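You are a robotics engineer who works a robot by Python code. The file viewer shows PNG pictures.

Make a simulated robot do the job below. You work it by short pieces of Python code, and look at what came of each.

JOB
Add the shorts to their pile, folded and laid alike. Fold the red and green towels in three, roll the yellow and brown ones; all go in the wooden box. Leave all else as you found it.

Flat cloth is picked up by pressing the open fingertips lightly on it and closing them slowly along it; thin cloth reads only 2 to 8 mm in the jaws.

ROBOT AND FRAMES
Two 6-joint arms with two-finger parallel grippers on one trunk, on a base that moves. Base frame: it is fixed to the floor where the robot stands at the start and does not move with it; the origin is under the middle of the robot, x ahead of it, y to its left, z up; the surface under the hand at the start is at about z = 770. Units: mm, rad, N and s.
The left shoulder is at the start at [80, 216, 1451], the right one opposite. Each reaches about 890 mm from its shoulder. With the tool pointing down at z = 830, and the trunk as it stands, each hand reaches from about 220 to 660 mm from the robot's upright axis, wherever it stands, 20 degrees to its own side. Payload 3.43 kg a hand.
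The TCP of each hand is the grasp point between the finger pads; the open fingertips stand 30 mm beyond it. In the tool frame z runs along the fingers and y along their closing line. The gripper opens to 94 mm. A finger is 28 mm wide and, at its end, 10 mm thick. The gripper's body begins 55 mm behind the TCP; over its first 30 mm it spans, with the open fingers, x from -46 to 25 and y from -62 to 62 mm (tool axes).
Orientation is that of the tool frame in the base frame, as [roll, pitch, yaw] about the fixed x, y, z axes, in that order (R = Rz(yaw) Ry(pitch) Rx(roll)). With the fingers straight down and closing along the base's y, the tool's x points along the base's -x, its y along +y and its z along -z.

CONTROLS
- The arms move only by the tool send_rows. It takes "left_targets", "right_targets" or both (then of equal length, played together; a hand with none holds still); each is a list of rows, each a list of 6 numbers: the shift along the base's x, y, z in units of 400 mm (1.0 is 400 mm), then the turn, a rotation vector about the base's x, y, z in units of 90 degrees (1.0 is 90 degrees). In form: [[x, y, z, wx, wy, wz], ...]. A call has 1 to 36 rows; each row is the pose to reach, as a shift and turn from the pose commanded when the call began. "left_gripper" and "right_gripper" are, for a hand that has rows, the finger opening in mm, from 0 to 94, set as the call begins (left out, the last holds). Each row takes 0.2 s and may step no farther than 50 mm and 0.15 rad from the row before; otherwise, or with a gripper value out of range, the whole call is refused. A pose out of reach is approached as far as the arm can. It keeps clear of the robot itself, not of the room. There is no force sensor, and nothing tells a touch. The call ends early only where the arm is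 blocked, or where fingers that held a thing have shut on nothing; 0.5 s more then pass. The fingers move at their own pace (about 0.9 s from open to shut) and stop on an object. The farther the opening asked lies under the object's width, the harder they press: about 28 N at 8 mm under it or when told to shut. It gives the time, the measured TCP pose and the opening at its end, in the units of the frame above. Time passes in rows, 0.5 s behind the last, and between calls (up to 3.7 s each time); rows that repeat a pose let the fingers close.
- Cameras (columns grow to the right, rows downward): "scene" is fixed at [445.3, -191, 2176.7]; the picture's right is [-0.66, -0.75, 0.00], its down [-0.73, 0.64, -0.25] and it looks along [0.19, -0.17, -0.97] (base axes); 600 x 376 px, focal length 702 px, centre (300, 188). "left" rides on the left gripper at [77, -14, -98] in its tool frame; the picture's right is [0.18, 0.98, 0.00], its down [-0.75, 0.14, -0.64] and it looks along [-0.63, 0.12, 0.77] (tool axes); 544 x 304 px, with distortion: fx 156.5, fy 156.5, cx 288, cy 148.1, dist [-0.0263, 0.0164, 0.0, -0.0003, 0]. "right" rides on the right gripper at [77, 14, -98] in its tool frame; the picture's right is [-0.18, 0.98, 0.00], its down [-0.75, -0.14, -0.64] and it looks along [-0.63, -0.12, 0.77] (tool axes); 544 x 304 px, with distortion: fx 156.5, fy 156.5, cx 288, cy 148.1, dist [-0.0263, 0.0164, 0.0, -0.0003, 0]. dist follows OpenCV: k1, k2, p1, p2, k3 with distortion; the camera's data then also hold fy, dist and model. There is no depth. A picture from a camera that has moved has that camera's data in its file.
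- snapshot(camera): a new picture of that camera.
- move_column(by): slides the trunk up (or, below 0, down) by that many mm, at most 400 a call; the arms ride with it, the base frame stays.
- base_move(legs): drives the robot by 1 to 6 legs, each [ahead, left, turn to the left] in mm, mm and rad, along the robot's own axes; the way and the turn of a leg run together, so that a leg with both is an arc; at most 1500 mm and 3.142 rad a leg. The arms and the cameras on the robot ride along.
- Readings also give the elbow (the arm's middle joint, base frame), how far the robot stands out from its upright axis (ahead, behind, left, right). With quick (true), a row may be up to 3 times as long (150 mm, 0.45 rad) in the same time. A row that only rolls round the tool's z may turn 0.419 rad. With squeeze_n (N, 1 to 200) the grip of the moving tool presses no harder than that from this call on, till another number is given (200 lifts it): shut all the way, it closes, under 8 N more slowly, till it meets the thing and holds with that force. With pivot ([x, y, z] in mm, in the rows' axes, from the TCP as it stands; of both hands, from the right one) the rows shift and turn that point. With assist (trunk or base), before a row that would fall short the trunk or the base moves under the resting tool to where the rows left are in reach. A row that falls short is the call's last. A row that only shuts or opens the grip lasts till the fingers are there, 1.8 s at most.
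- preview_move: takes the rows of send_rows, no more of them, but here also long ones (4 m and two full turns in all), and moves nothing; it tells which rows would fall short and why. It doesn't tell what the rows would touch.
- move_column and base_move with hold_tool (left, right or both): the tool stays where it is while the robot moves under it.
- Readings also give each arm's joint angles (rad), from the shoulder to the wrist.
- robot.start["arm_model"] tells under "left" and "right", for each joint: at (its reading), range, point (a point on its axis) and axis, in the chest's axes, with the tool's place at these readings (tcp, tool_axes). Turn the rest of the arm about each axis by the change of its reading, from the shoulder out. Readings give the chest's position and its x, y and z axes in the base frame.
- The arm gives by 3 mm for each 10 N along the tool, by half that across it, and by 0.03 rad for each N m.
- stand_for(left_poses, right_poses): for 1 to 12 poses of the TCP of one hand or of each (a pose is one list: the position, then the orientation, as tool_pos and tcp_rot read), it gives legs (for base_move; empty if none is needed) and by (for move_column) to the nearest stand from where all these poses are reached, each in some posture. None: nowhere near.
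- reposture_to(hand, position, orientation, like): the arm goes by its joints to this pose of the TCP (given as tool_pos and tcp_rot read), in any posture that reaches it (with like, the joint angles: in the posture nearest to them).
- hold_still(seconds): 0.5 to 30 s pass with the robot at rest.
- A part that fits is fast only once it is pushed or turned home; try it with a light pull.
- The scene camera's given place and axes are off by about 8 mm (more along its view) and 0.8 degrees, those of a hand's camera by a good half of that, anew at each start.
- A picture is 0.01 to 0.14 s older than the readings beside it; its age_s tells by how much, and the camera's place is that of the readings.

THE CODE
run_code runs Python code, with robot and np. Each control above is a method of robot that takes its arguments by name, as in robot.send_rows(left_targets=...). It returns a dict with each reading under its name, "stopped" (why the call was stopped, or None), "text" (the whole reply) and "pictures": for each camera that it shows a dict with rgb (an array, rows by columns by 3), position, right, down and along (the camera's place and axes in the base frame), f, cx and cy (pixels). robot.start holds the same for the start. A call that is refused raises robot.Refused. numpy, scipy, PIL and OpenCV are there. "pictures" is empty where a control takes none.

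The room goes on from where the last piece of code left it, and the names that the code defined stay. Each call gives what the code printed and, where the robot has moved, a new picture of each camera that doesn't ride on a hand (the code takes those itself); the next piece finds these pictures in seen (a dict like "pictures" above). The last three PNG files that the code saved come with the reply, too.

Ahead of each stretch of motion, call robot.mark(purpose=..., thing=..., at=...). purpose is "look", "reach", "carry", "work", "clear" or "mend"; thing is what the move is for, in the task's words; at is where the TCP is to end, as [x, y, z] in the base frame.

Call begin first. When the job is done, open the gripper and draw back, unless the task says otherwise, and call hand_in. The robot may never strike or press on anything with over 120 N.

Request:
begin()

```text
The code runs in /workdir/runs/start0.
clock: 0.0
left_tool_pos: [529.9, -39.0, 999.8]
left_tcp_rot: [-3.142, 0.0, 3.14]
left_opening: 94.1
left_joint angles: [-0.515, 0.487, 0.0, 1.381, 0.0, -1.868, 0.513]
left_elbow: [256.0, 116.0, 1148.0]
right_tool_pos: [378.7, -535.1, 999.4]
right_tcp_rot: [-3.142, -0.002, 3.14]
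right_opening: 94.1
right_joint angles: [0.819, 0.269, 0.0, 1.717, 0.0, -1.986, -0.817]
right_elbow: [170.0, -312.0, 1111.0]
trunk travel left (down, up): [-782.0, 58.0]
robot x, y, heading: [-1.4, -2.0, 0.001]
stands out: [580.0, 330.0, 310.0, 600.0]
chest position: [0.3, -0.2, 1450.4]
chest axes: [[1.0, 0.0, -0.0002], [0.0, 1.0, 0.0001], [0.0002, -0.0001, 1.0]]
at 0 s; pictures: scene
```

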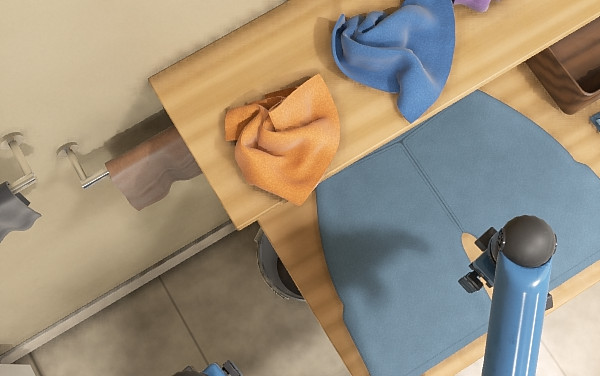

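```python
from PIL import Image
import json
def show(d,name,s=2):
    im=Image.fromarray(np.asarray(d['rgb']).astype('uint8')); im=im.resize((im.width*s,im.height*s),Image.LANCZOS); im.save(name)
print({k:v for k,v in robot.start.items() if k not in('pictures','text')})
P={}
for c in ['scene','left','right']:
    r=robot.snapshot(camera=c); P[c]=r['pictures'][c]; show(P[c],c+'.png',2 if c!='scene' else 2)
    print({k:v for k,v in P[c].items() if k!='rgb'})
```

```text
{'stopped': None, 'clock': 0.0, 'left_tool_pos': [529.9, -39.0, 999.8], 'left_tcp_rot': [-3.142, 0.0, 3.14], 'left_opening': 94.1, 'left_joint angles': [-0.515, 0.487, 0.0, 1.381, 0.0, -1.868, 0.513], 'left_elbow': [256.0, 116.0, 1148.0], 'right_tool_pos': [378.7, -535.1, 999.4], 'right_tcp_rot': [-3.142, -0.002, 3.14], 'right_opening': 94.1, 'right_joint angles': [0.819, 0.269, 0.0, 1.717, 0.0, -1.986, -0.817], 'right_elbow': [170.0, -312.0, 1111.0], 'trunk travel left (down, up)': [-782.0, 58.0], 'robot x, y, heading': [-1.4, -2.0, 0.001], 'stands out': [580.0, 330.0, 310.0, 600.0], 'chest position': [0.3, -0.2, 1450.4], 'chest axes': [[1.0, 0.0, -0.0002], [0.0, 1.0, 0.0001], [0.0002, -0.0001, 1.0]], 'arm_model': {'left': {'at': [-0.51522, 0.48677, 0.0, 1.38108, -0.00052, -1.86803, 0.5133], 'range': [[-1.8675, 1.8675], [-1.15192, 2.16421], [0.0, 0.0], [0.03491, 2.56563], [-2.86234, 2.86234], [-2.00713, 2.00713], [-3.00197, 3.00197]], 'point': [[79.7, 215.8, 102.1], [79.7, 215.8, 0.2], [124.0, 190.7, -95.9], [255.7, 116.1, -302.8], [349.7, 62.9, -308.4], [529.4, -38.8, -245.2], [529.4, -38.8, -315.2]], 'axis': [[-0.0002, 0.0001, 1.0], [-0.4927, -0.8702, 0.0], [0.0, 0.0, 0.0], [-0.4927, -0.8702, 0.0], [-0.832, 0.4711, -0.2929], [-0.4926, -0.8703, -0.0005], [-0.0003, -0.0005, 1.0]], 'slides': [False, False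, False, False, False, False, False], 'tcp': [529.4, -38.7, -450.2], 'tool_axes': [[-1.0, 0.0017, -0.0003], [0.0017, 1.0, 0.0005], [0.0003, 0.0005, -1.0]]}, 'right': {'at': [0.81908, 0.26791, 0.0, 1.71688, -0.00052, -1.98549, -0.81716], 'range': [[-1.8675, 1.8675], [-1.15192, 2.16421], [0.0, 0.0], [0.03491, 2.56563], [-2.86234, 2.86234], [-2.00713, 2.00713], [-3.00197, 3.00197]], 'point': [[79.7, -215.4, 102.1], [79.7, -215.5, 0.3], [99.4, -236.5, -104.6], [169.7, -311.7, -339.4], [243.4, -390.5, -332.4], [378.4, -534.9, -245.5], [378.3, -534.9, -315.5]], 'axis': [[0.0002, -0.0001, -1.0], [-0.7305, -0.6829, -0.0001], [0.0, 0.0, 0.0], [-0.7305, -0.6829, -0.0001], [0.6251, -0.6687, 0.4025], [-0.7306, -0.6828, 0.0004], [-0.0006, 0.0001, -1.0]], 'slides': [False, False, False, False, False, False, False], 'tcp': [378.2, -534.9, -450.5], 'tool_axes': [[-1.0, 0.002, 0.0006], [0.002, 1.0, 0.0001], [-0.0006, 0.0001, -1.0]]}}}
{'position': array([ 445.3, -191. , 2176.7]), 'right': array([-0.6571, -0.7538,  0.    ]), 'down': array([-0.7292,  0.6356, -0.2534]), 'along': array([ 0.191 , -0.1665, -0.9674]), 'f': 701.6, 'cx': 300.0, 'cy': 188.0, 'age_s': 0.096}
{'position': array([ 451.9,  -54.5, 1097.8]), 'right': array([-1.832e-01,  9.831e-01,  4.000e-04]), 'down': array([0.7538, 0.1401, 0.642 ]), 'along': array([ 0.631 ,  0.118 , -0.7667]), 'f': 156.5, 'cx': 288.0, 'cy': 148.1, 'fy': 156.5, 'dist': array([-0.0263,  0.0164,  0.    , -0.0003,  0.    ]), 'model': 'radial', 'age_s': 0.104}
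{'position': array([ 301.4, -520.8, 1097.4]), 'right': array([ 1.855e-01,  9.826e-01, -2.000e-04]), 'down': array([ 0.754 , -0.1422,  0.6413]), 'along': array([ 0.6301, -0.119 , -0.7673]), 'f': 156.5, 'cx': 288.0, 'cy': 148.1, 'fy': 156.5, 'dist': array([-0.0263,  0.0164,  0.    , -0.0003,  0.    ]), 'model': 'radial', 'age_s': 0.095}
at 0 s; pictures: scene.png, left.png, right.png
```

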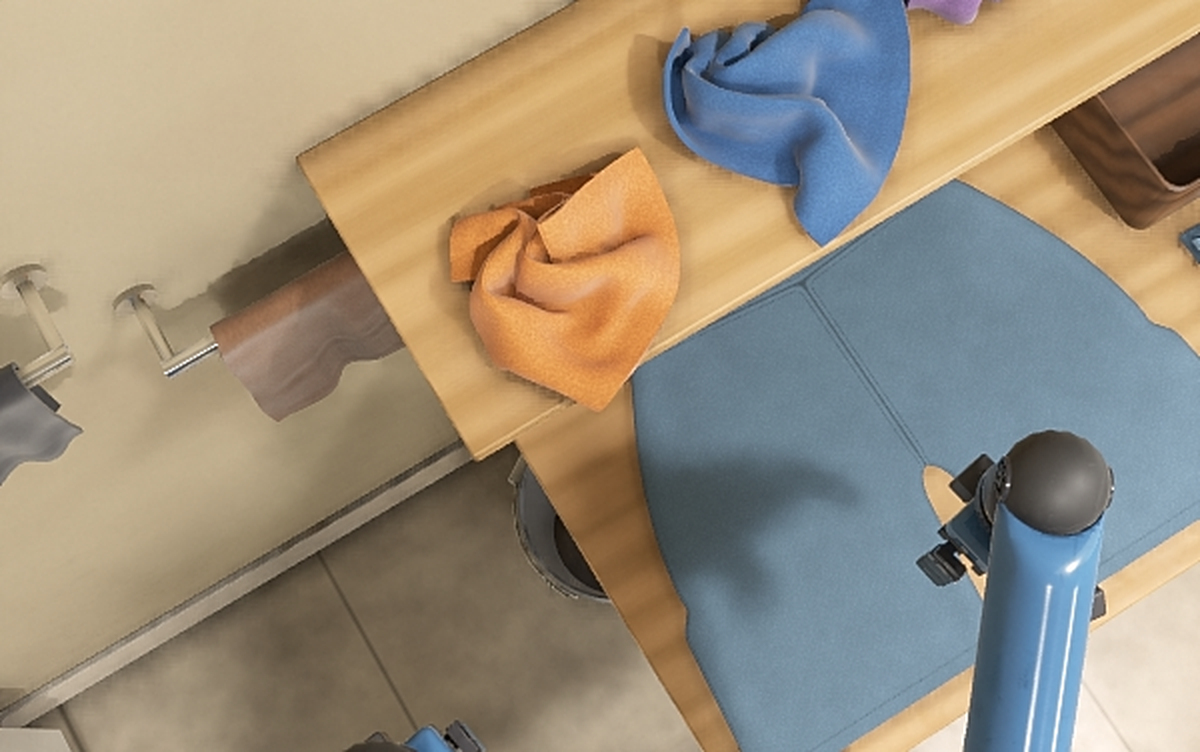

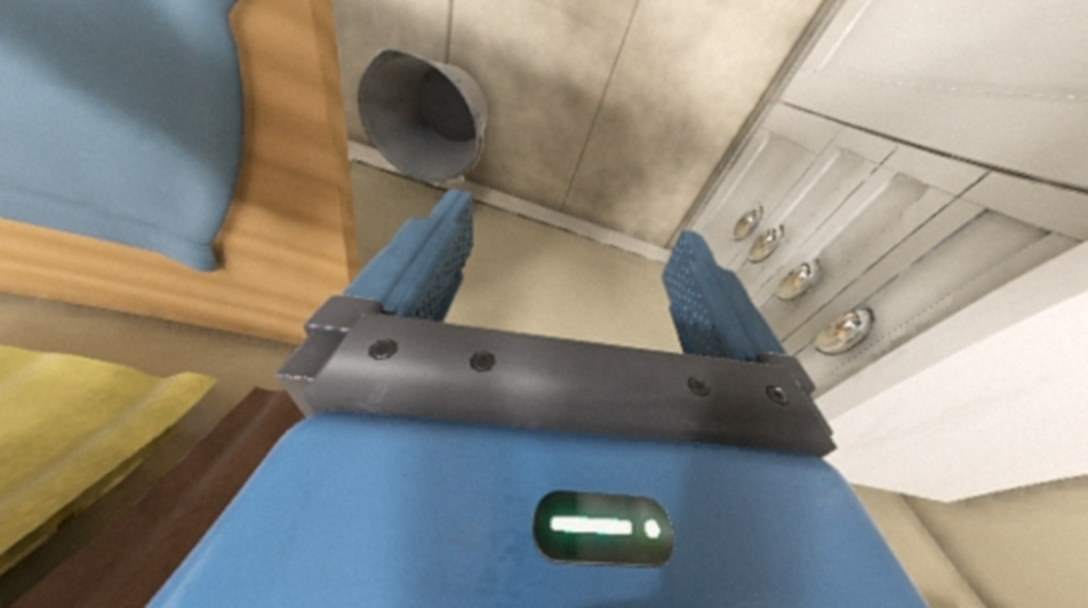

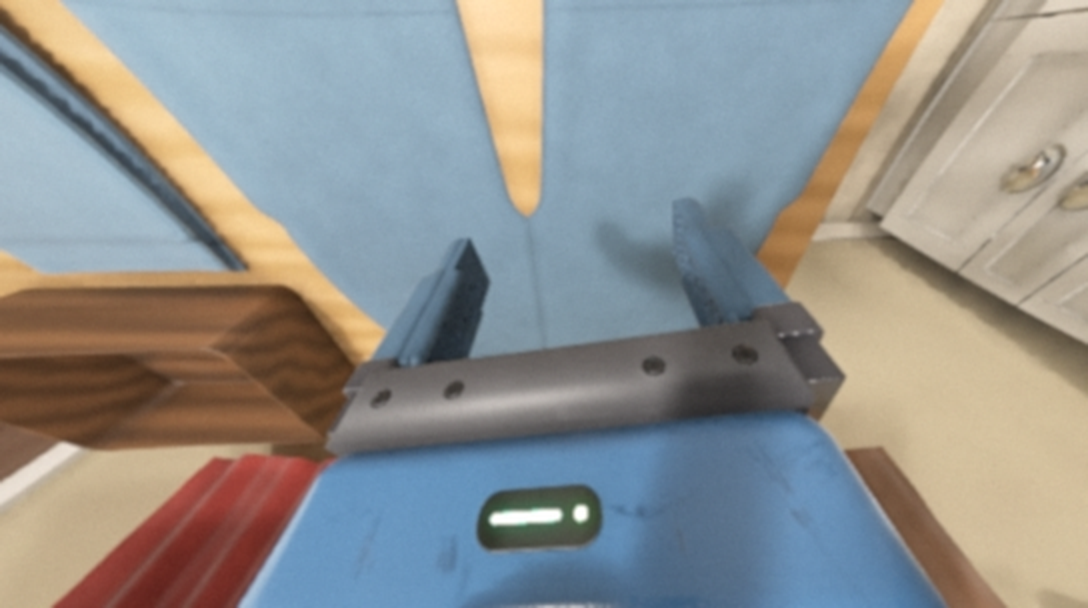

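```python
import cv2
from scipy.spatial.transform import Rotation as Rot
def ray(d,u,v):
    x=(u-d['cx'])/d['f']; y=(v-d['cy'])/d.get('fy',d['f'])
    if 'dist' in d:
        K=np.array([[d['f'],0,d['cx']],[0,d['fy'],d['cy']],[0,0,1.]])
        p=cv2.undistortPointsIter(np.array([[[u,v]]],float),K,np.array(d['dist'],float),None,None,(3,100,1e-9))[0,0]; x,y=p
    r=np.array(d['along'])+x*np.array(d['right'])+y*np.array(d['down']); return r/np.linalg.norm(r)
def hit(d,u,v,val=770,ax=2):
    r=ray(d,u,v); p=np.array(d['position']); t=(val-p[ax])/r[ax]; return p+t*r
def proj(d,X):
    X=np.asarray(X,float); q=X-np.array(d['position']); z=q@np.array(d['along'])
    x=(q@np.array(d['right']))/z; y=(q@np.array(d['down']))/z
    ok=z>1
    if 'dist' in d:
        k1,k2,p1,p2,k3=d['dist']; r2=x*x+y*y; ok=ok&(r2<6)
        f=1+k1*r2+k2*r2*r2+k3*r2**3
        x,y=x*f+2*p1*x*y+p2*(r2+2*x*x), y*f+p1*(r2+2*y*y)+2*p2*x*y
    u=d['cx']+d['f']*x; v=d['cy']+d.get('fy',d['f'])*y
    return np.where(ok,u,-1e4),np.where(ok,v,-1e4)
def ortho(d,z=770,xr=(100,1000),yr=(-1400,200),s=0.8,name=None,grid=100):
    # picture: up=+x, left=+y
    ys=np.arange(yr[1],yr[0],-1/s); xs=np.arange(xr[1],xr[0],-1/s)
    Y,X=np.meshgrid(ys,xs); pts=np.stack([X,Y,np.full_like(X,z)],-1)
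    u,v=proj(d,pts)
    im=cv2.remap(np.asarray(d['rgb']).astype('uint8'),u.astype('float32'),v.astype('float32'),cv2.INTER_CUBIC)
    im=np.ascontiguousarray(im)
    if grid:
        ov=im.copy()
        for x in range(int(np.ceil(xr[0]/grid))*grid,xr[1]+1,grid):
            r=int(round((xr[1]-x)*s)); cv2.line(ov,(0,r),(im.shape[1],r),(255,255,255),1); cv2.putText(im,str(x),(2,r-2),0,0.4,(255,0,0),1);cv2.putText(ov,str(x),(2,r-2),0,0.4,(255,0,0),1)
        for y in range(int(np.ceil(yr[0]/grid))*grid,yr[1]+1,grid):
            c=int(round((yr[1]-y)*s)); cv2.line(ov,(c,0),(c,im.shape[0]),(255,255,255),1); cv2.putText(im,str(y),(c+2,12),0,0.4,(255,0,0),1);cv2.putText(ov,str(y),(c+2,12),0,0.4,(255,0,0),1)
        im=cv2.addWeighted(ov,0.35,im,0.65,0)
    if name: Image.fromarray(im).save(name)
    return im
def showr(d,name,s=2):
    im=Image.fromarray(np.asarray(d['rgb']).astype('uint8')[::-1,::-1]); im=im.resize((im.width*s,im.height*s),Image.LANCZOS); im.save(name)
ortho(P['scene'],name='a.png');ortho(P['right'],name='b.png');ortho(P['left'],name='c.png');
```

```text
at 0 s; pictures: a.png, b.png, c.png
```

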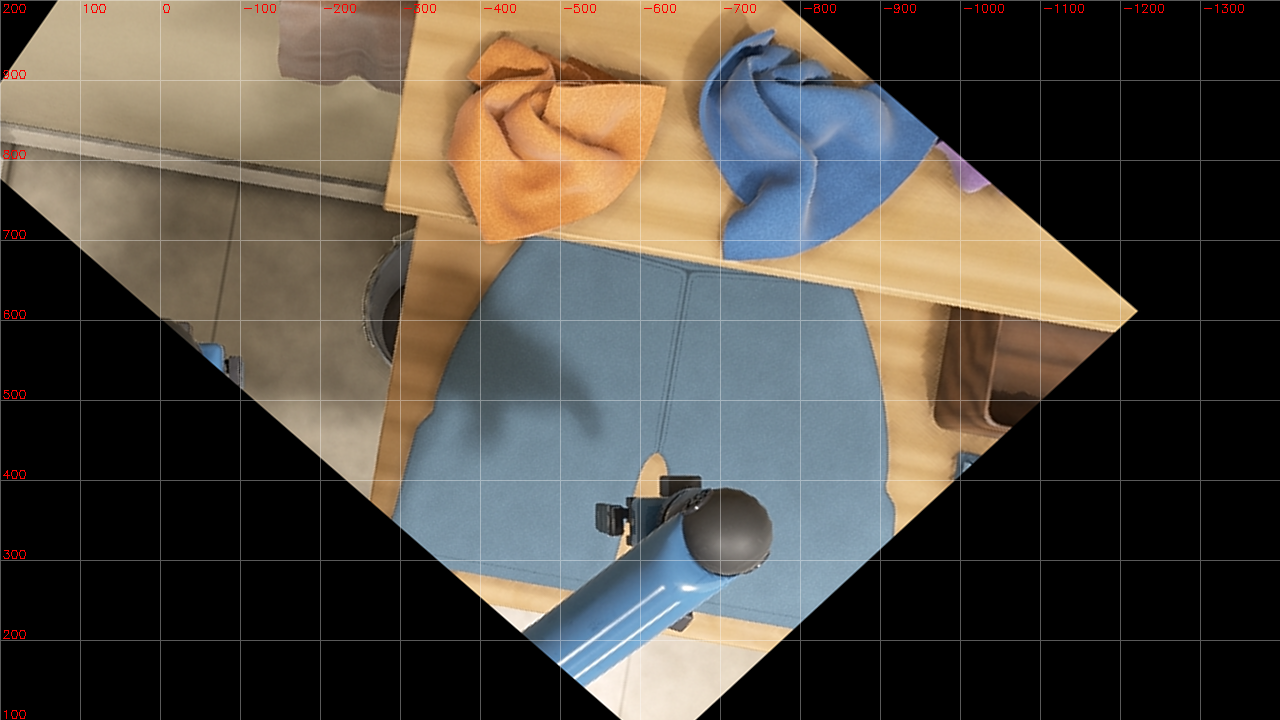

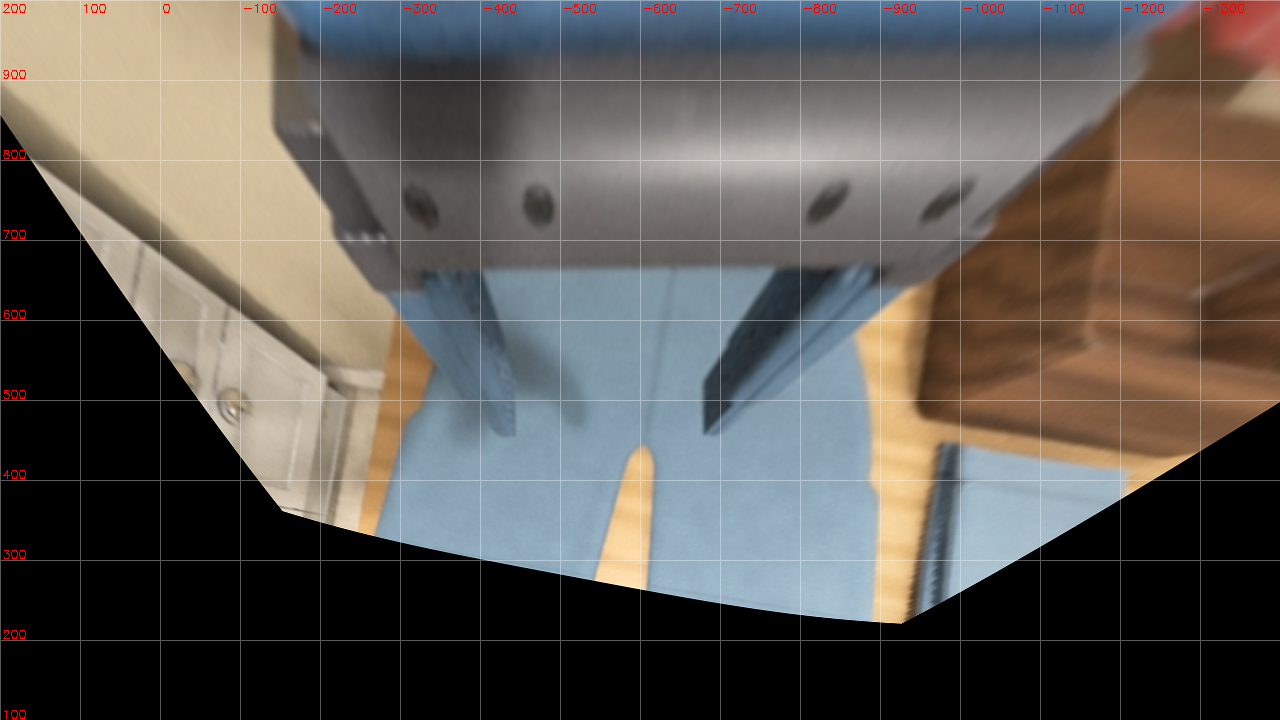

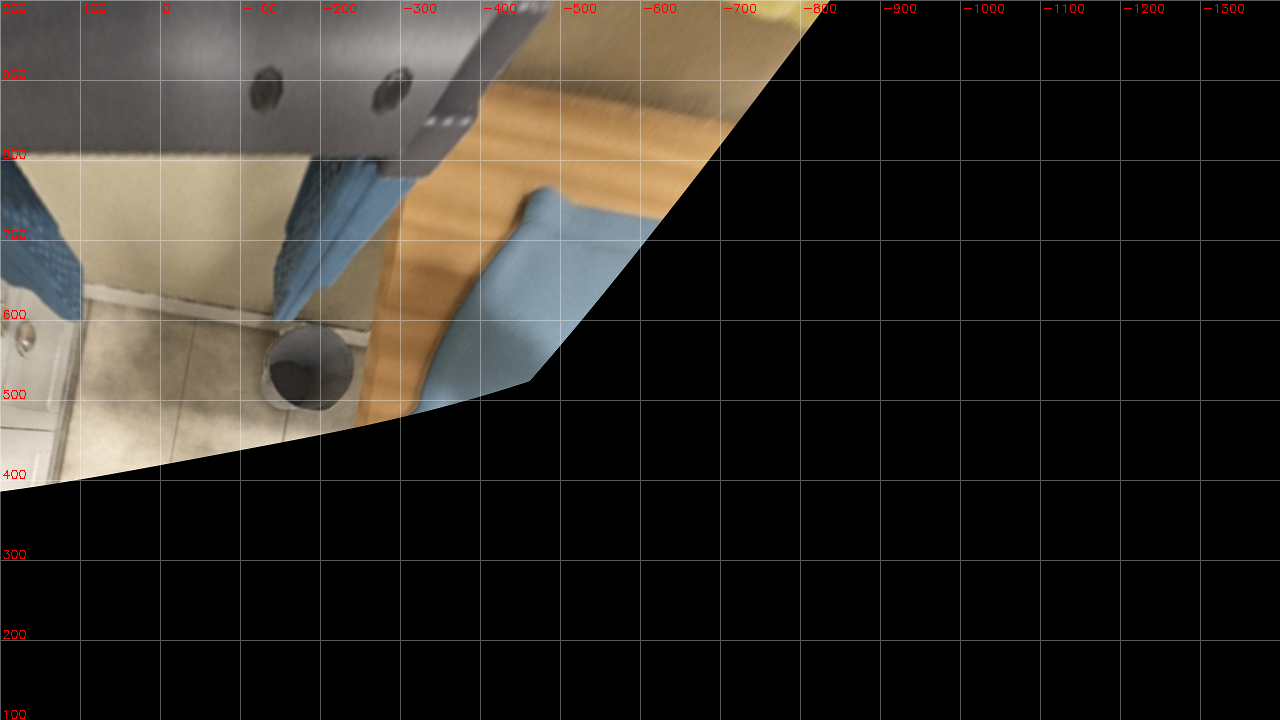

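```python
S=P['scene']
def sp(u,v): return (u/2-0.25,v/2-0.25)
# direction checks
for nm,a,b,z in [('shelf front',(477,460),(1200,22),1300),('shelf back',(298,157),(575,0),1300),('shelf left',(298,157),(477,460),1300),('table left',(518,445),(710,750),770),('table front',(965,715),(1200,562),770),('skirt',(0,728),(470,462),0)]:
    A=hit(S,*sp(*a),z);B=hit(S,*sp(*b),z);d=B-A;print(nm,A.round(),B.round(),np.degrees(np.arctan2(d[1],d[0])).round(1))
th=np.radians(-9.5); n=np.array([np.cos(th),np.sin(th),0]); l=np.array([-np.sin(th),np.cos(th),0])
for z in range(1200,1700,50):
    A=hit(S,*sp(298,157),z);B=hit(S,*sp(477,460),z);print(z,(A@n).round(),(A@l).round(),(B@n).round(),(B@l).round())
A=hit(S,*sp(0,728),0);print(A@n, hit(S,*sp(470,462),0)@n)
showr(P['left'],'a.png',2);showr(P['right'],'b.png',2)
im=Image.fromarray(S['rgb'].astype('uint8')).crop((0,60,260,280)).resize((1040,880),Image.LANCZOS);im.save('c.png')
```

```text
shelf front [ 629. -247. 1300.] [ 537. -821. 1300.] -99.1
shelf back [ 867. -289. 1300.] [ 834. -506. 1300.] -98.8
shelf left [ 867. -289. 1300.] [ 629. -247. 1300.] 170.0
table left [ 724. -322.  770.] [ 371. -267.  770.] 171.2
table front [ 232. -477.  770.] [ 184. -760.  770.] -99.8
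skirt [1057.  475.    0.] [ 905. -319.    0.] -100.8
1200 953.0 -145.0 682.0 -142.0
1250 928.0 -143.0 672.0 -141.0
1300 903.0 -142.0 661.0 -139.0
1350 879.0 -140.0 650.0 -138.0
1400 854.0 -139.0 639.0 -137.0
1450 829.0 -137.0 628.0 -135.0
1500 805.0 -136.0 617.0 -134.0
1550 780.0 -134.0 607.0 -132.0
1600 755.0 -132.0 596.0 -131.0
1650 731.0 -131.0 585.0 -130.0
963.8188375632692 945.4372195571908
at 0 s; pictures: a.png, b.png, c.png
```

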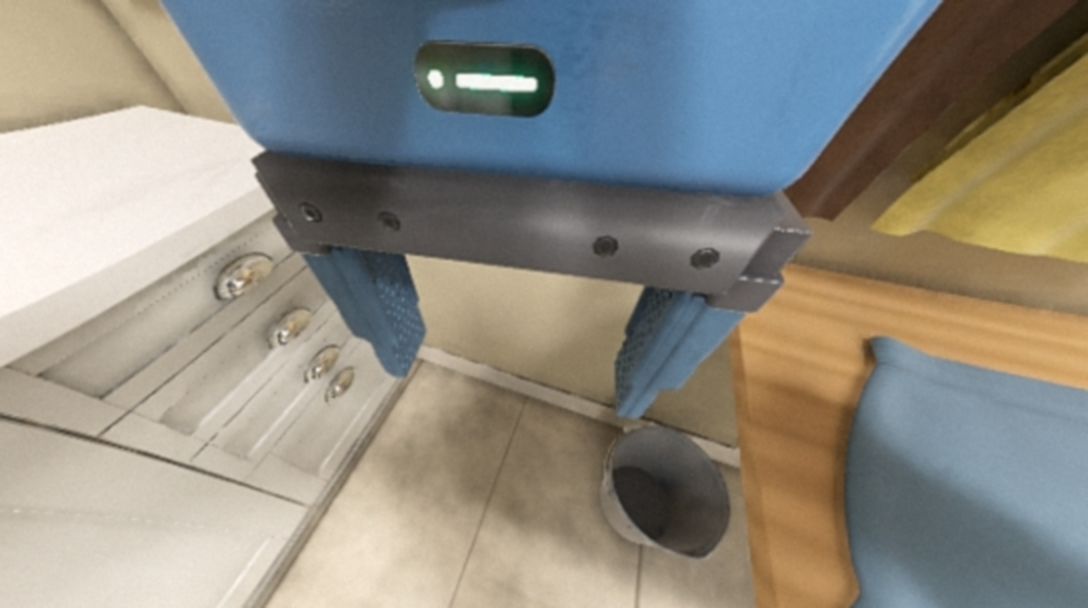

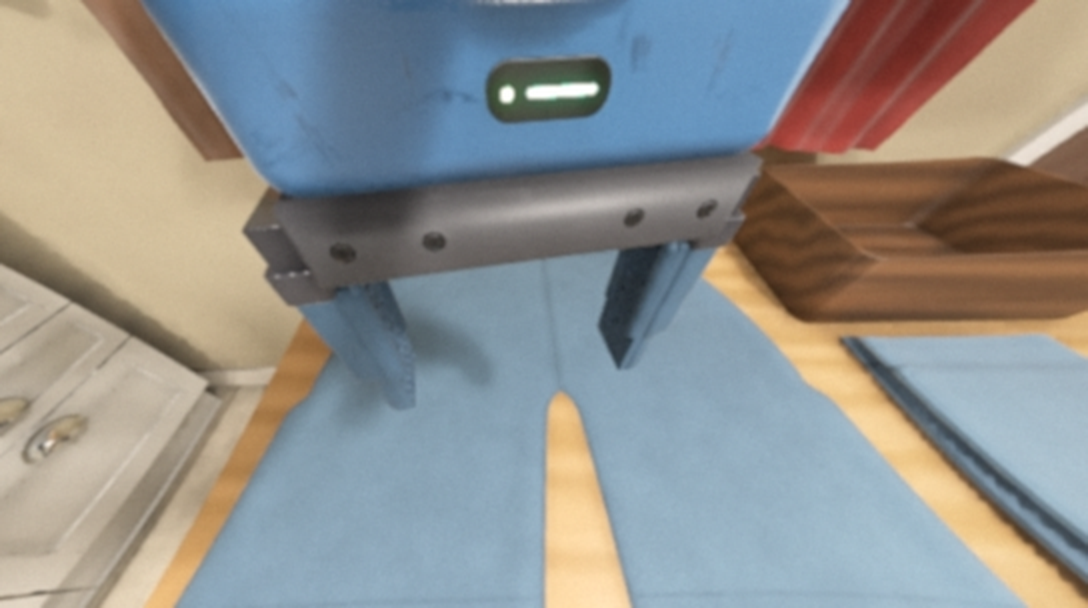

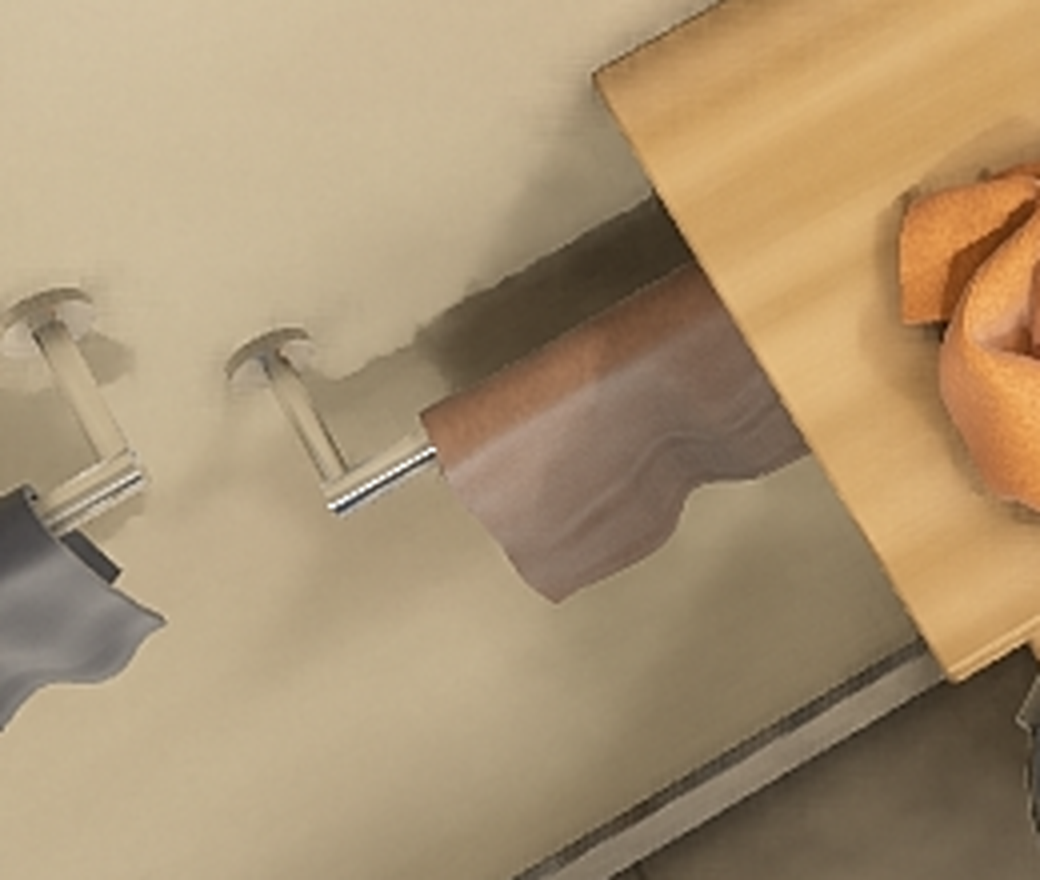

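```python
def leg_to(cur,tgt):
    # cur,tgt: x,y,heading ; twist leg
    t=tgt[2]-cur[2]; d=np.array(tgt[:2])-np.array(cur[:2])
    a=-(cur[2]+t/2); d=np.array([[np.cos(a),-np.sin(a)],[np.sin(a),np.cos(a)]])@d
    k=1 if abs(t)<1e-6 else (t/2)/np.sin(t/2)
    return [float(d[0]*k),float(d[1]*k),float(t)]
def W(u,v,z=0): return u*n+v*l+np.array([0,0,z])
def T(p): p=np.asarray(p,float); return np.array([p@n,p@l,p[2]])
tg=W(0,-550)
lg=leg_to([-1.4,-2,0.001],[tg[0],tg[1],th]);print(lg)
robot.mark(purpose='reach',thing='shorts',at=[float(x) for x in W(530,-589,1000)])
R=robot.base_move(legs=[lg]);print(R['text'])
def snap(cs=('scene','left','right')):
    o={}
    for c in cs: o[c]=robot.snapshot(camera=c)['pictures'][c]
    return o
P0=P; P1=snap()
showr(P1['left'],'a.png');showr(P1['right'],'b.png')
```

```text
[-44.63966915651748, -546.6132323509755, -0.16680627893946132]
clock: 4.2
left_tool_pos: [426.7, -671.9, 1000.0]
left_tcp_rot: [-3.142, 0.0, 2.978]
left_opening: 94.1
left_joint angles: [-0.515, 0.487, 0.0, 1.381, 0.0, -1.869, 0.513]
left_elbow: [181.0, -476.0, 1148.0]
right_tool_pos: [196.8, -1137.0, 1000.1]
right_tcp_rot: [-3.14, -0.002, 2.976]
right_opening: 94.1
right_joint angles: [0.819, 0.269, 0.0, 1.716, 0.0, -1.984, -0.817]
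right_elbow: [27.0, -884.0, 1111.0]
trunk travel left (down, up): [-782.0, 58.0]
robot x, y, heading: [-89.9, -549.4, -0.159]
stands out: [580.0, 350.0, 340.0, 600.0]
chest position: [-89.4, -546.9, 1450.4]
chest axes: [[0.9867, -0.1626, -0.0003], [0.1626, 0.9867, -0.0014], [0.0005, 0.0013, 1.0]]
at 4 s; pictures: scene, a.png, b.png
```

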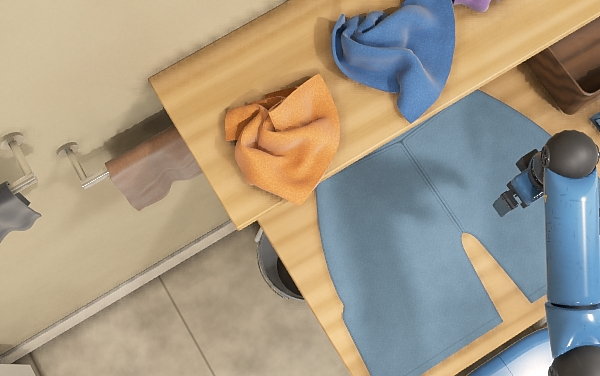

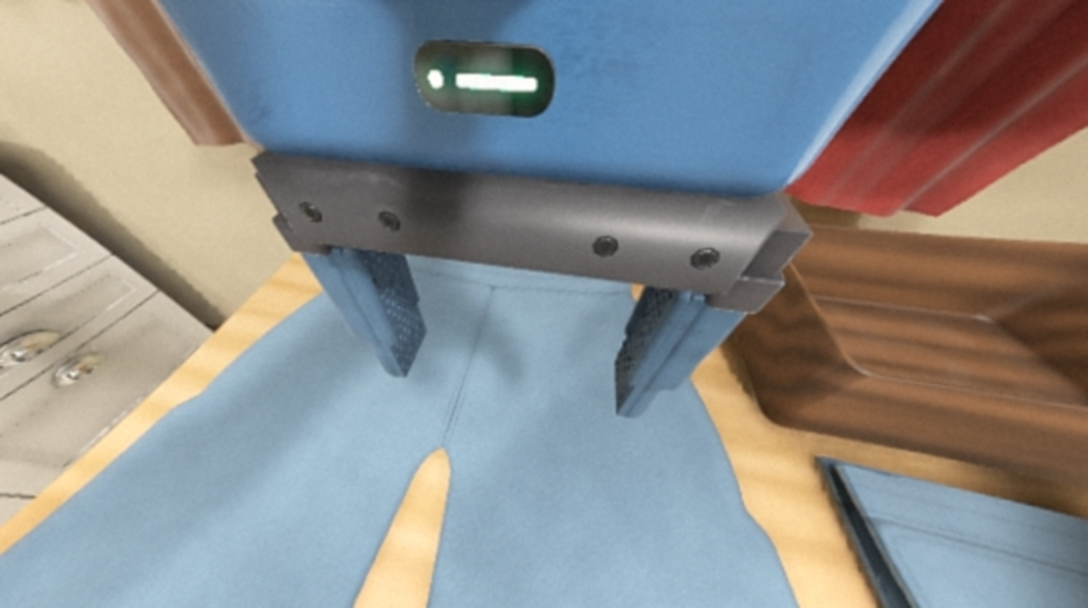

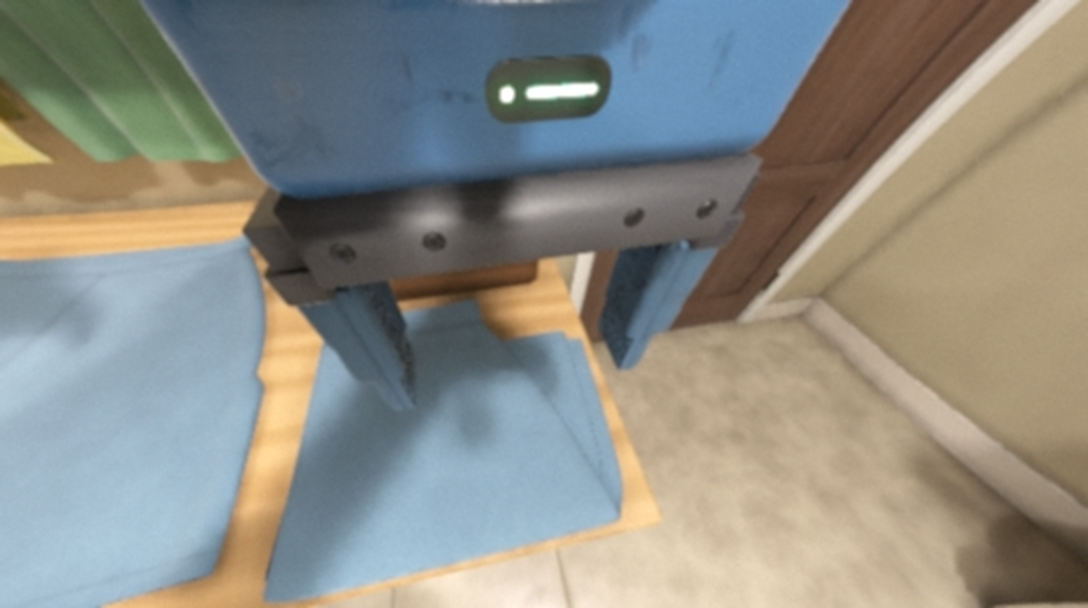

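```python
def orthoT(d,z=770,ur=(250,1000),vr=(-1400,-100),s=1.0,name=None,grid=50,gain=None):
    vs=np.arange(vr[1],vr[0],-1/s); us=np.arange(ur[1],ur[0],-1/s)
    V,U=np.meshgrid(vs,us); pts=U[...,None]*n+V[...,None]*l+np.array([0,0,z])
    return _ov(d,pts,ur,vr,s,name,grid,gain)
def orthoW(d,u=880,zr=(750,1300),vr=(-1400,100),s=0.8,name=None,grid=50,gain=None):
    vs=np.arange(vr[1],vr[0],-1/s); zs=np.arange(zr[1],zr[0],-1/s)
    V,Z=np.meshgrid(vs,zs); pts=u*n+V[...,None]*l+Z[...,None]*np.array([0,0,1.])
    return _ov(d,pts,zr,vr,s,name,grid,gain)
def _ov(d,pts,ur,vr,s,name,grid,gain):
    u,v=proj(d,pts)
    im=np.ascontiguousarray(cv2.remap(np.asarray(d['rgb']).astype('uint8'),u.astype('float32'),v.astype('float32'),cv2.INTER_CUBIC))
    if gain:
        b=cv2.GaussianBlur(im,(0,0),8*s).astype(float); im=np.clip(b+gain*(im-b),0,255).astype('uint8')
    if grid:
        ov=im.copy()
        for x in range(int(np.ceil(ur[0]/grid))*grid,int(ur[1])+1,grid):
            r=int(round((ur[1]-x)*s)); cv2.line(ov,(0,r),(im.shape[1],r),(255,255,255),1)
        for y in range(int(np.ceil(vr[0]/grid))*grid,int(vr[1])+1,grid):
            c=int(round((vr[1]-y)*s)); cv2.line(ov,(c,0),(c,im.shape[0]),(255,255,255),1)
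        im=cv2.addWeighted(ov,0.25,im,0.75,0)
        for x in range(int(np.ceil(ur[0]/grid))*grid,int(ur[1])+1,grid):
            r=int(round((ur[1]-x)*s)); cv2.putText(im,str(x),(2,r+4),0,0.4,(255,0,0),1)
        st=grid if grid*s>=48 else grid*2
        for y in range(int(np.ceil(vr[0]/st))*st,int(vr[1])+1,st):
            c=int(round((vr[1]-y)*s)); cv2.putText(im,str(y),(c-18,12),0,0.4,(255,0,0),1)
    if name: Image.fromarray(im).save(name)
    return im
orthoT(P1['scene'],name='a.png');orthoT(P1['left'],name='b.png');orthoT(P1['right'],name='c.png');
```

```text
at 4 s; pictures: a.png, b.png, c.png
```

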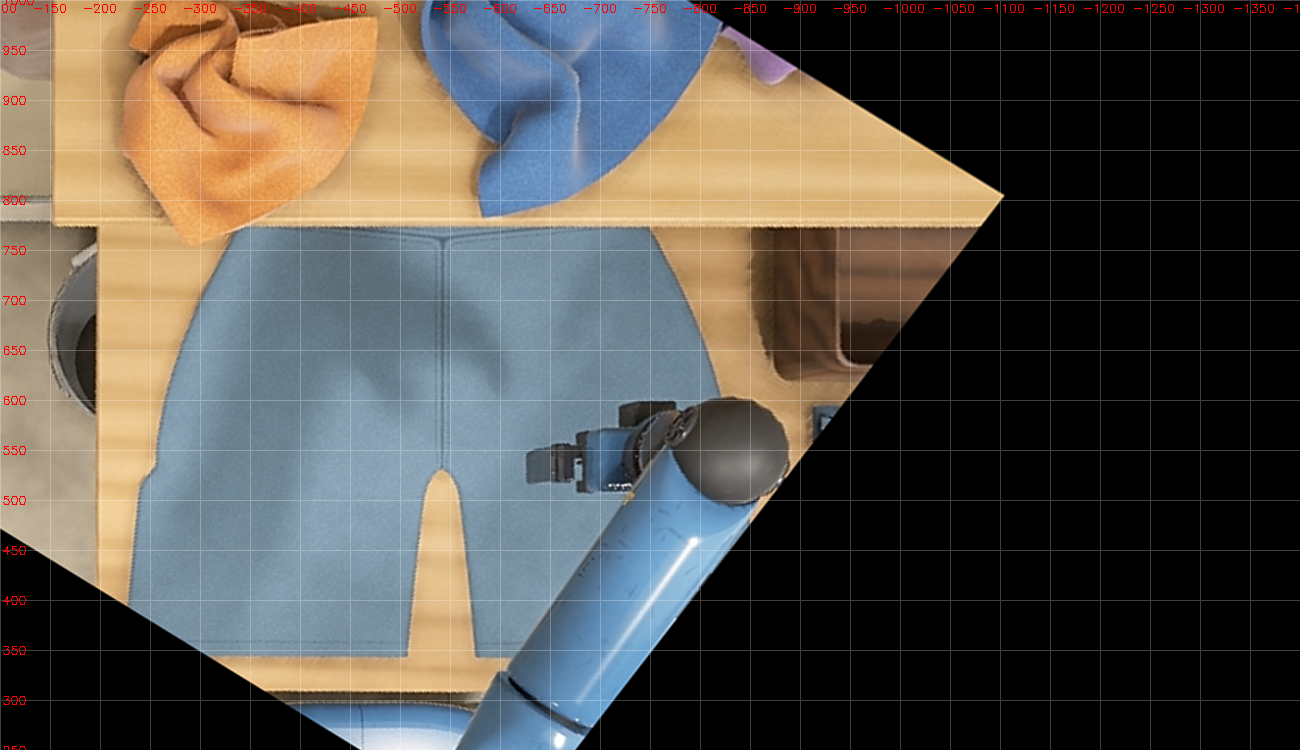

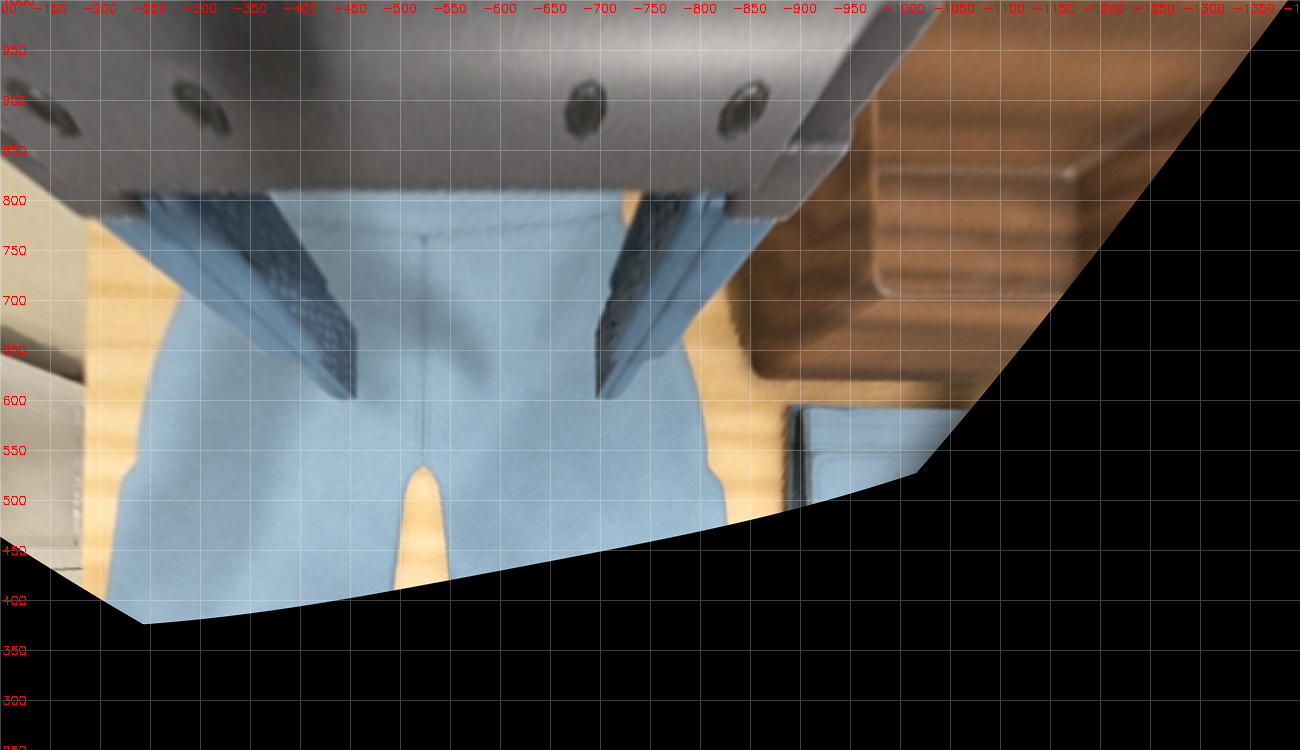

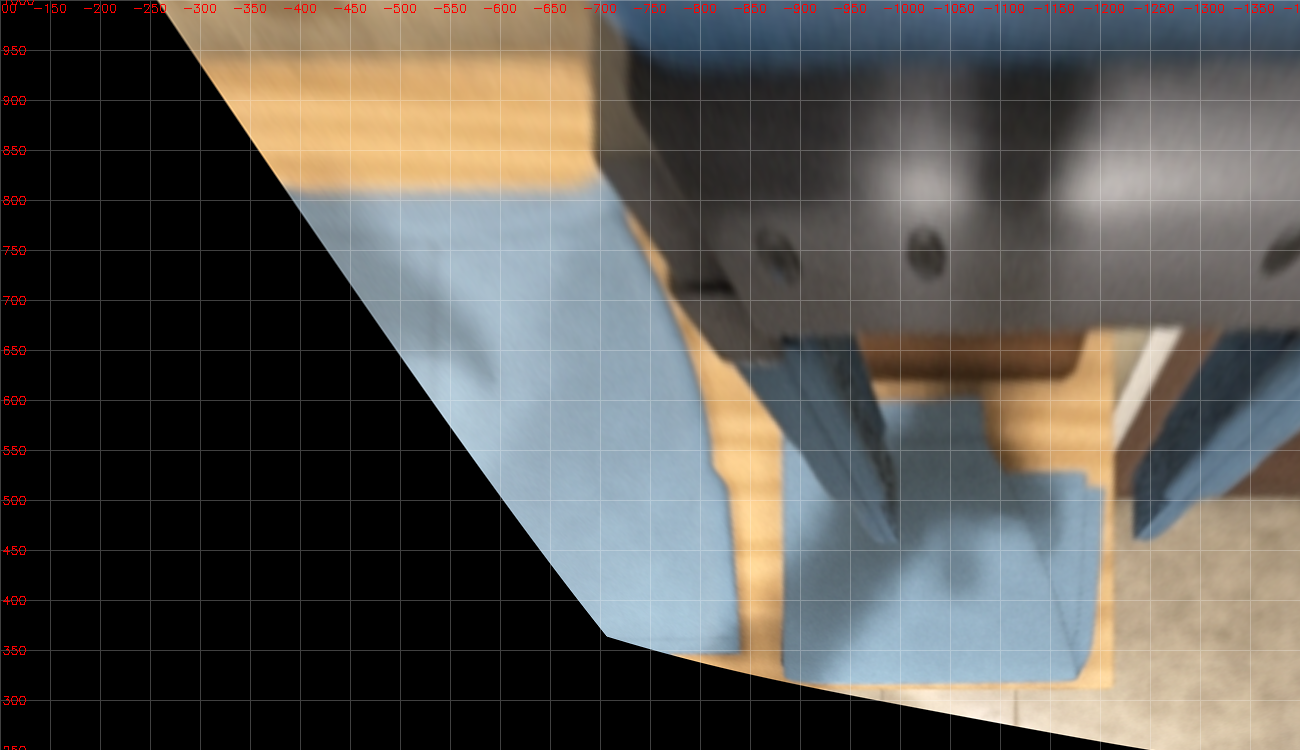

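```python
def avg(c,k=6):
    ds=[robot.snapshot(camera=c)['pictures'][c] for i in range(k)]
    d=dict(ds[-1]); d['rgb']=np.mean([np.asarray(x['rgb'],float) for x in ds],0).round().astype('uint8'); return d
A1={c:avg(c) for c in ['left','right','scene']}
orthoT(A1['right'],z=785,ur=(280,660),vr=(-1260,-820),s=2.5,name='a.png',gain=4,grid=0)
orthoT(P0['right'],z=785,ur=(280,660),vr=(-1260,-820),s=2.5,name='b.png',gain=3,grid=0)
def crop(d,box,s,name,rot=True):
    a=np.asarray(d['rgb']).astype('uint8'); a=a[::-1,::-1] if rot else a
    im=Image.fromarray(a).crop(box); im=im.resize((im.width*s,im.height*s),Image.LANCZOS); 
    if name: im.save(name)
    return im
crop(A1['left'],(380,190,544,304),7,'c.png')
```

```text
at 4 s; pictures: a.png, b.png, c.png
```

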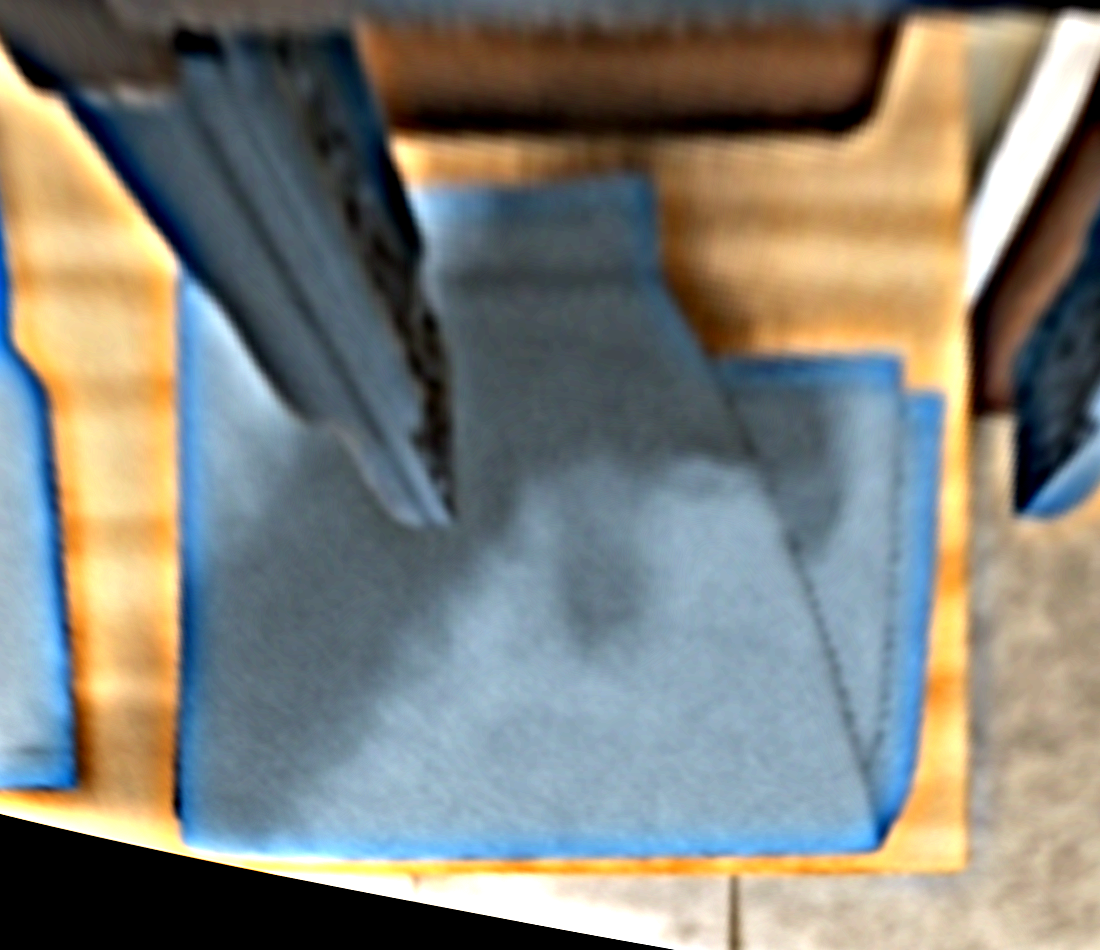

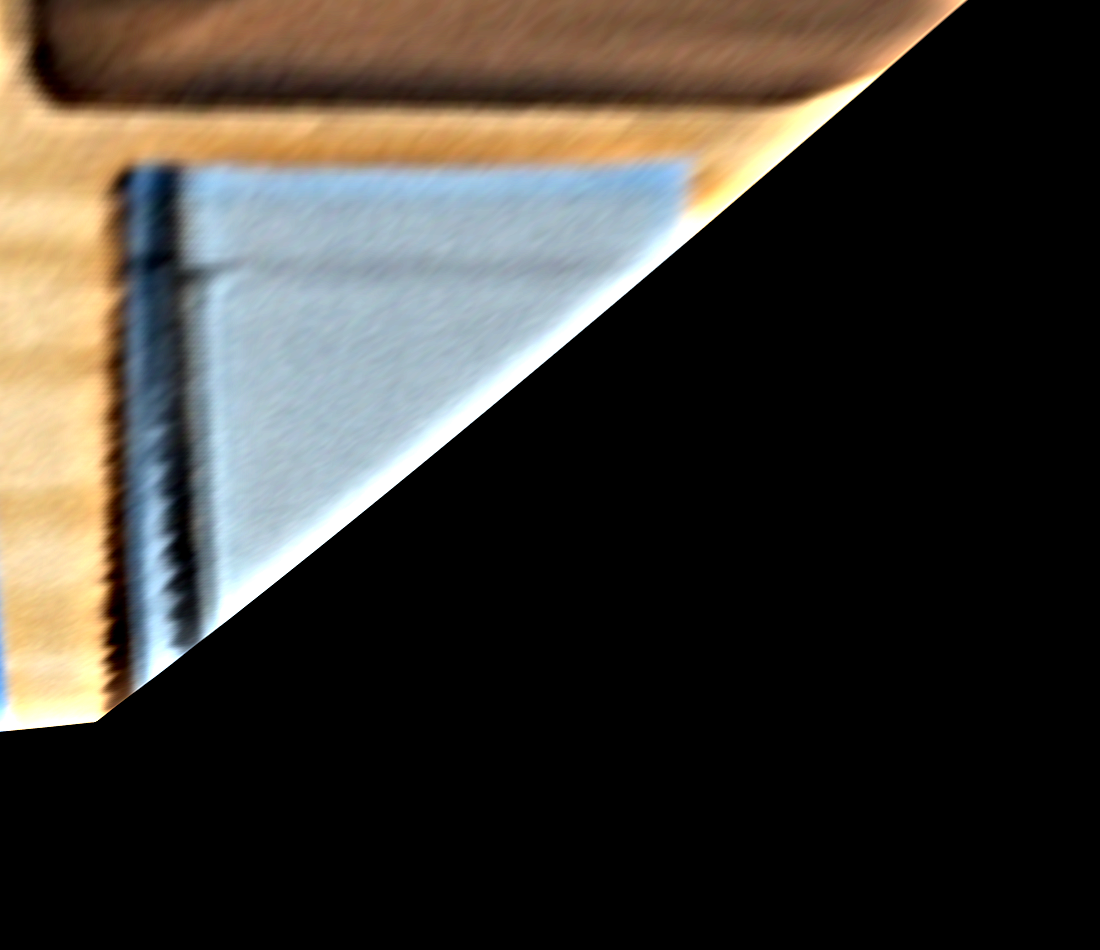

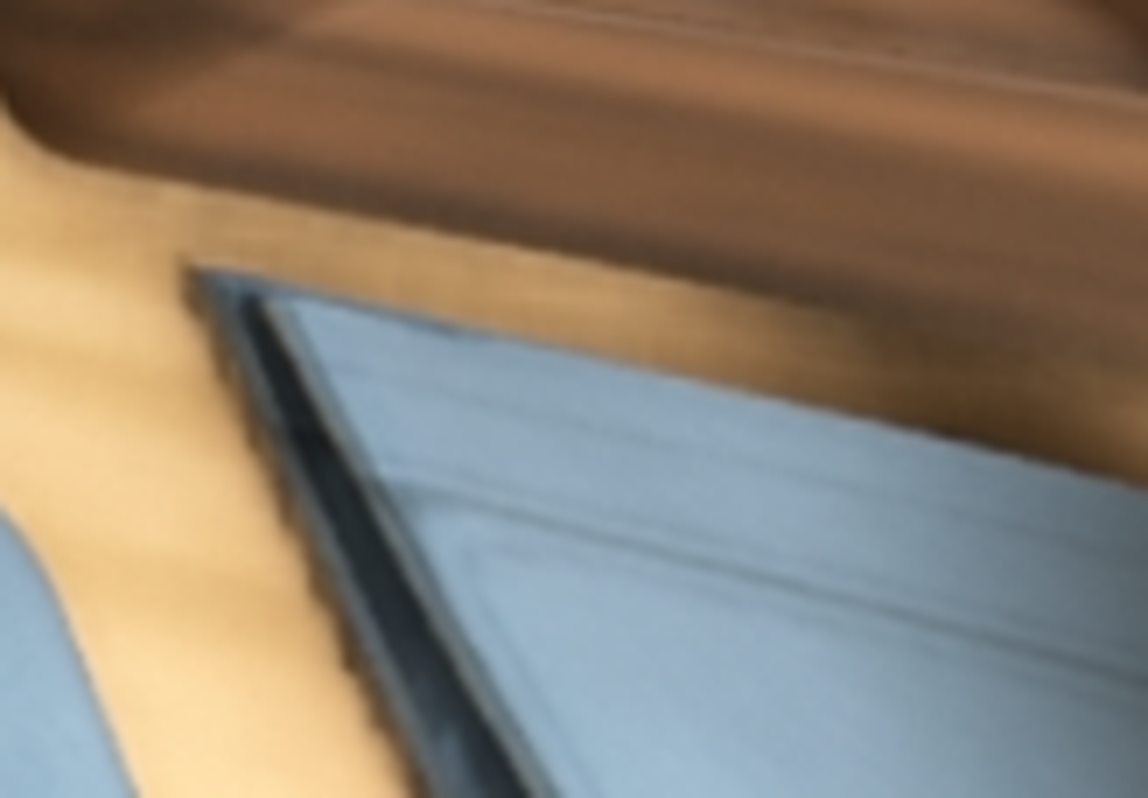

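```python
def tri(obs):
    A=np.zeros((3,3));b=np.zeros(3);rs=[]
    for d,(u,v) in obs:
        r=ray(d,u,v);p=np.array(d['position']);M=np.eye(3)-np.outer(r,r);A+=M;b+=M@p;rs.append((M,p))
    X=np.linalg.solve(A,b); return T(X).round(),[round(float(np.linalg.norm(M@(X-p))),1) for M,p in rs]
def rp(x,y,s=2): return (543-(x/s-0.5+0.5/s),303-(y/s-0.5+0.5/s))  # from rotated, scaled picture
def hitU(d,u,v,val):
    r=ray(d,u,v);p=np.array(d['position']);t=(val-p@n)/(r@n);return T(p+t*r)
def hitV(d,u,v,val):
    r=ray(d,u,v);p=np.array(d['position']);t=(val-p@l)/(r@l);return T(p+t*r)
def hitZ(d,u,v,val=770): return T(hit(d,u,v,val))
print('brown BL',tri([(P0['right'],rp(207,160)),(P1['left'],rp(196,145)),(P0['scene'],(139,210.5))]))
print('brown BL',tri([(P0['right'],rp(207,160)),(P0['scene'],(139,210.5))]))
print('red BR',tri([(P0['right'],rp(873,149)),(P1['left'],rp(937,216))]))
print('crotch',tri([(P0['right'],rp(560,391)),(P1['left'],rp(441,448))]), tri([(P0['right'],rp(560,391)),(P1['left'],rp(441,448)),(P0['scene'],(465,232))]))
print('box inner far right top',tri([(P0['right'],rp(1000,158)),(P1['left'],rp(1088,245))]))
print('box front left top',tri([(P0['right'],rp(868,258)),(P1['left'],rp(866,374))]))
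ims=[orthoW(d,u=870,zr=(740,1200),vr=(-1300,100),s=0.7) for d in (P0['left'],P0['right'],A1['left'],A1['right'])]
Image.fromarray(np.vstack(ims)).save('a.png')
for u in (860,880,900,954):
    print(u,'rail end',hitU(S,84,186,u).round(),'mount',hitU(S,67,149,u).round(),'brown top left',hitU(S,106,163,u).round(), 'brown BL',hitU(S,139,210.5,u).round())
```

```text
brown BL (array([880.,  -8., 881.]), [3.7, 1.7, 3.0])
brown BL (array([880.,  -8., 879.]), [3.1, 3.1])
red BR (array([  901., -1073.,   870.]), [4.7, 4.7])
crotch (array([ 534., -523.,  774.]), [1.4, 1.4]) (array([ 527., -528.,  798.]), [10.2, 1.3, 9.0])
box inner far right top (array([ 719., -986.,  940.]), [3.9, 3.9])
box front left top (array([ 635., -867.,  870.]), [6.2, 6.2])
860 rail end [ 860.   17. 1185.] mount [ 860.   -6. 1325.] brown top left [ 860.  -30. 1220.] brown BL [860. -15. 950.]
880 rail end [ 880.   23. 1134.] mount [ 880.   -0. 1281.] brown top left [ 880.  -26. 1171.] brown BL [880. -10. 887.]
900 rail end [ 900.   30. 1083.] mount [ 900.    5. 1237.] brown top left [ 900.  -22. 1122.] brown BL [900.  -5. 824.]
954 rail end [954.  48. 945.] mount [ 954.   21. 1119.] brown top left [954. -10. 989.] brown BL [954.   9. 654.]
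at 4 s; pictures: a.png
```

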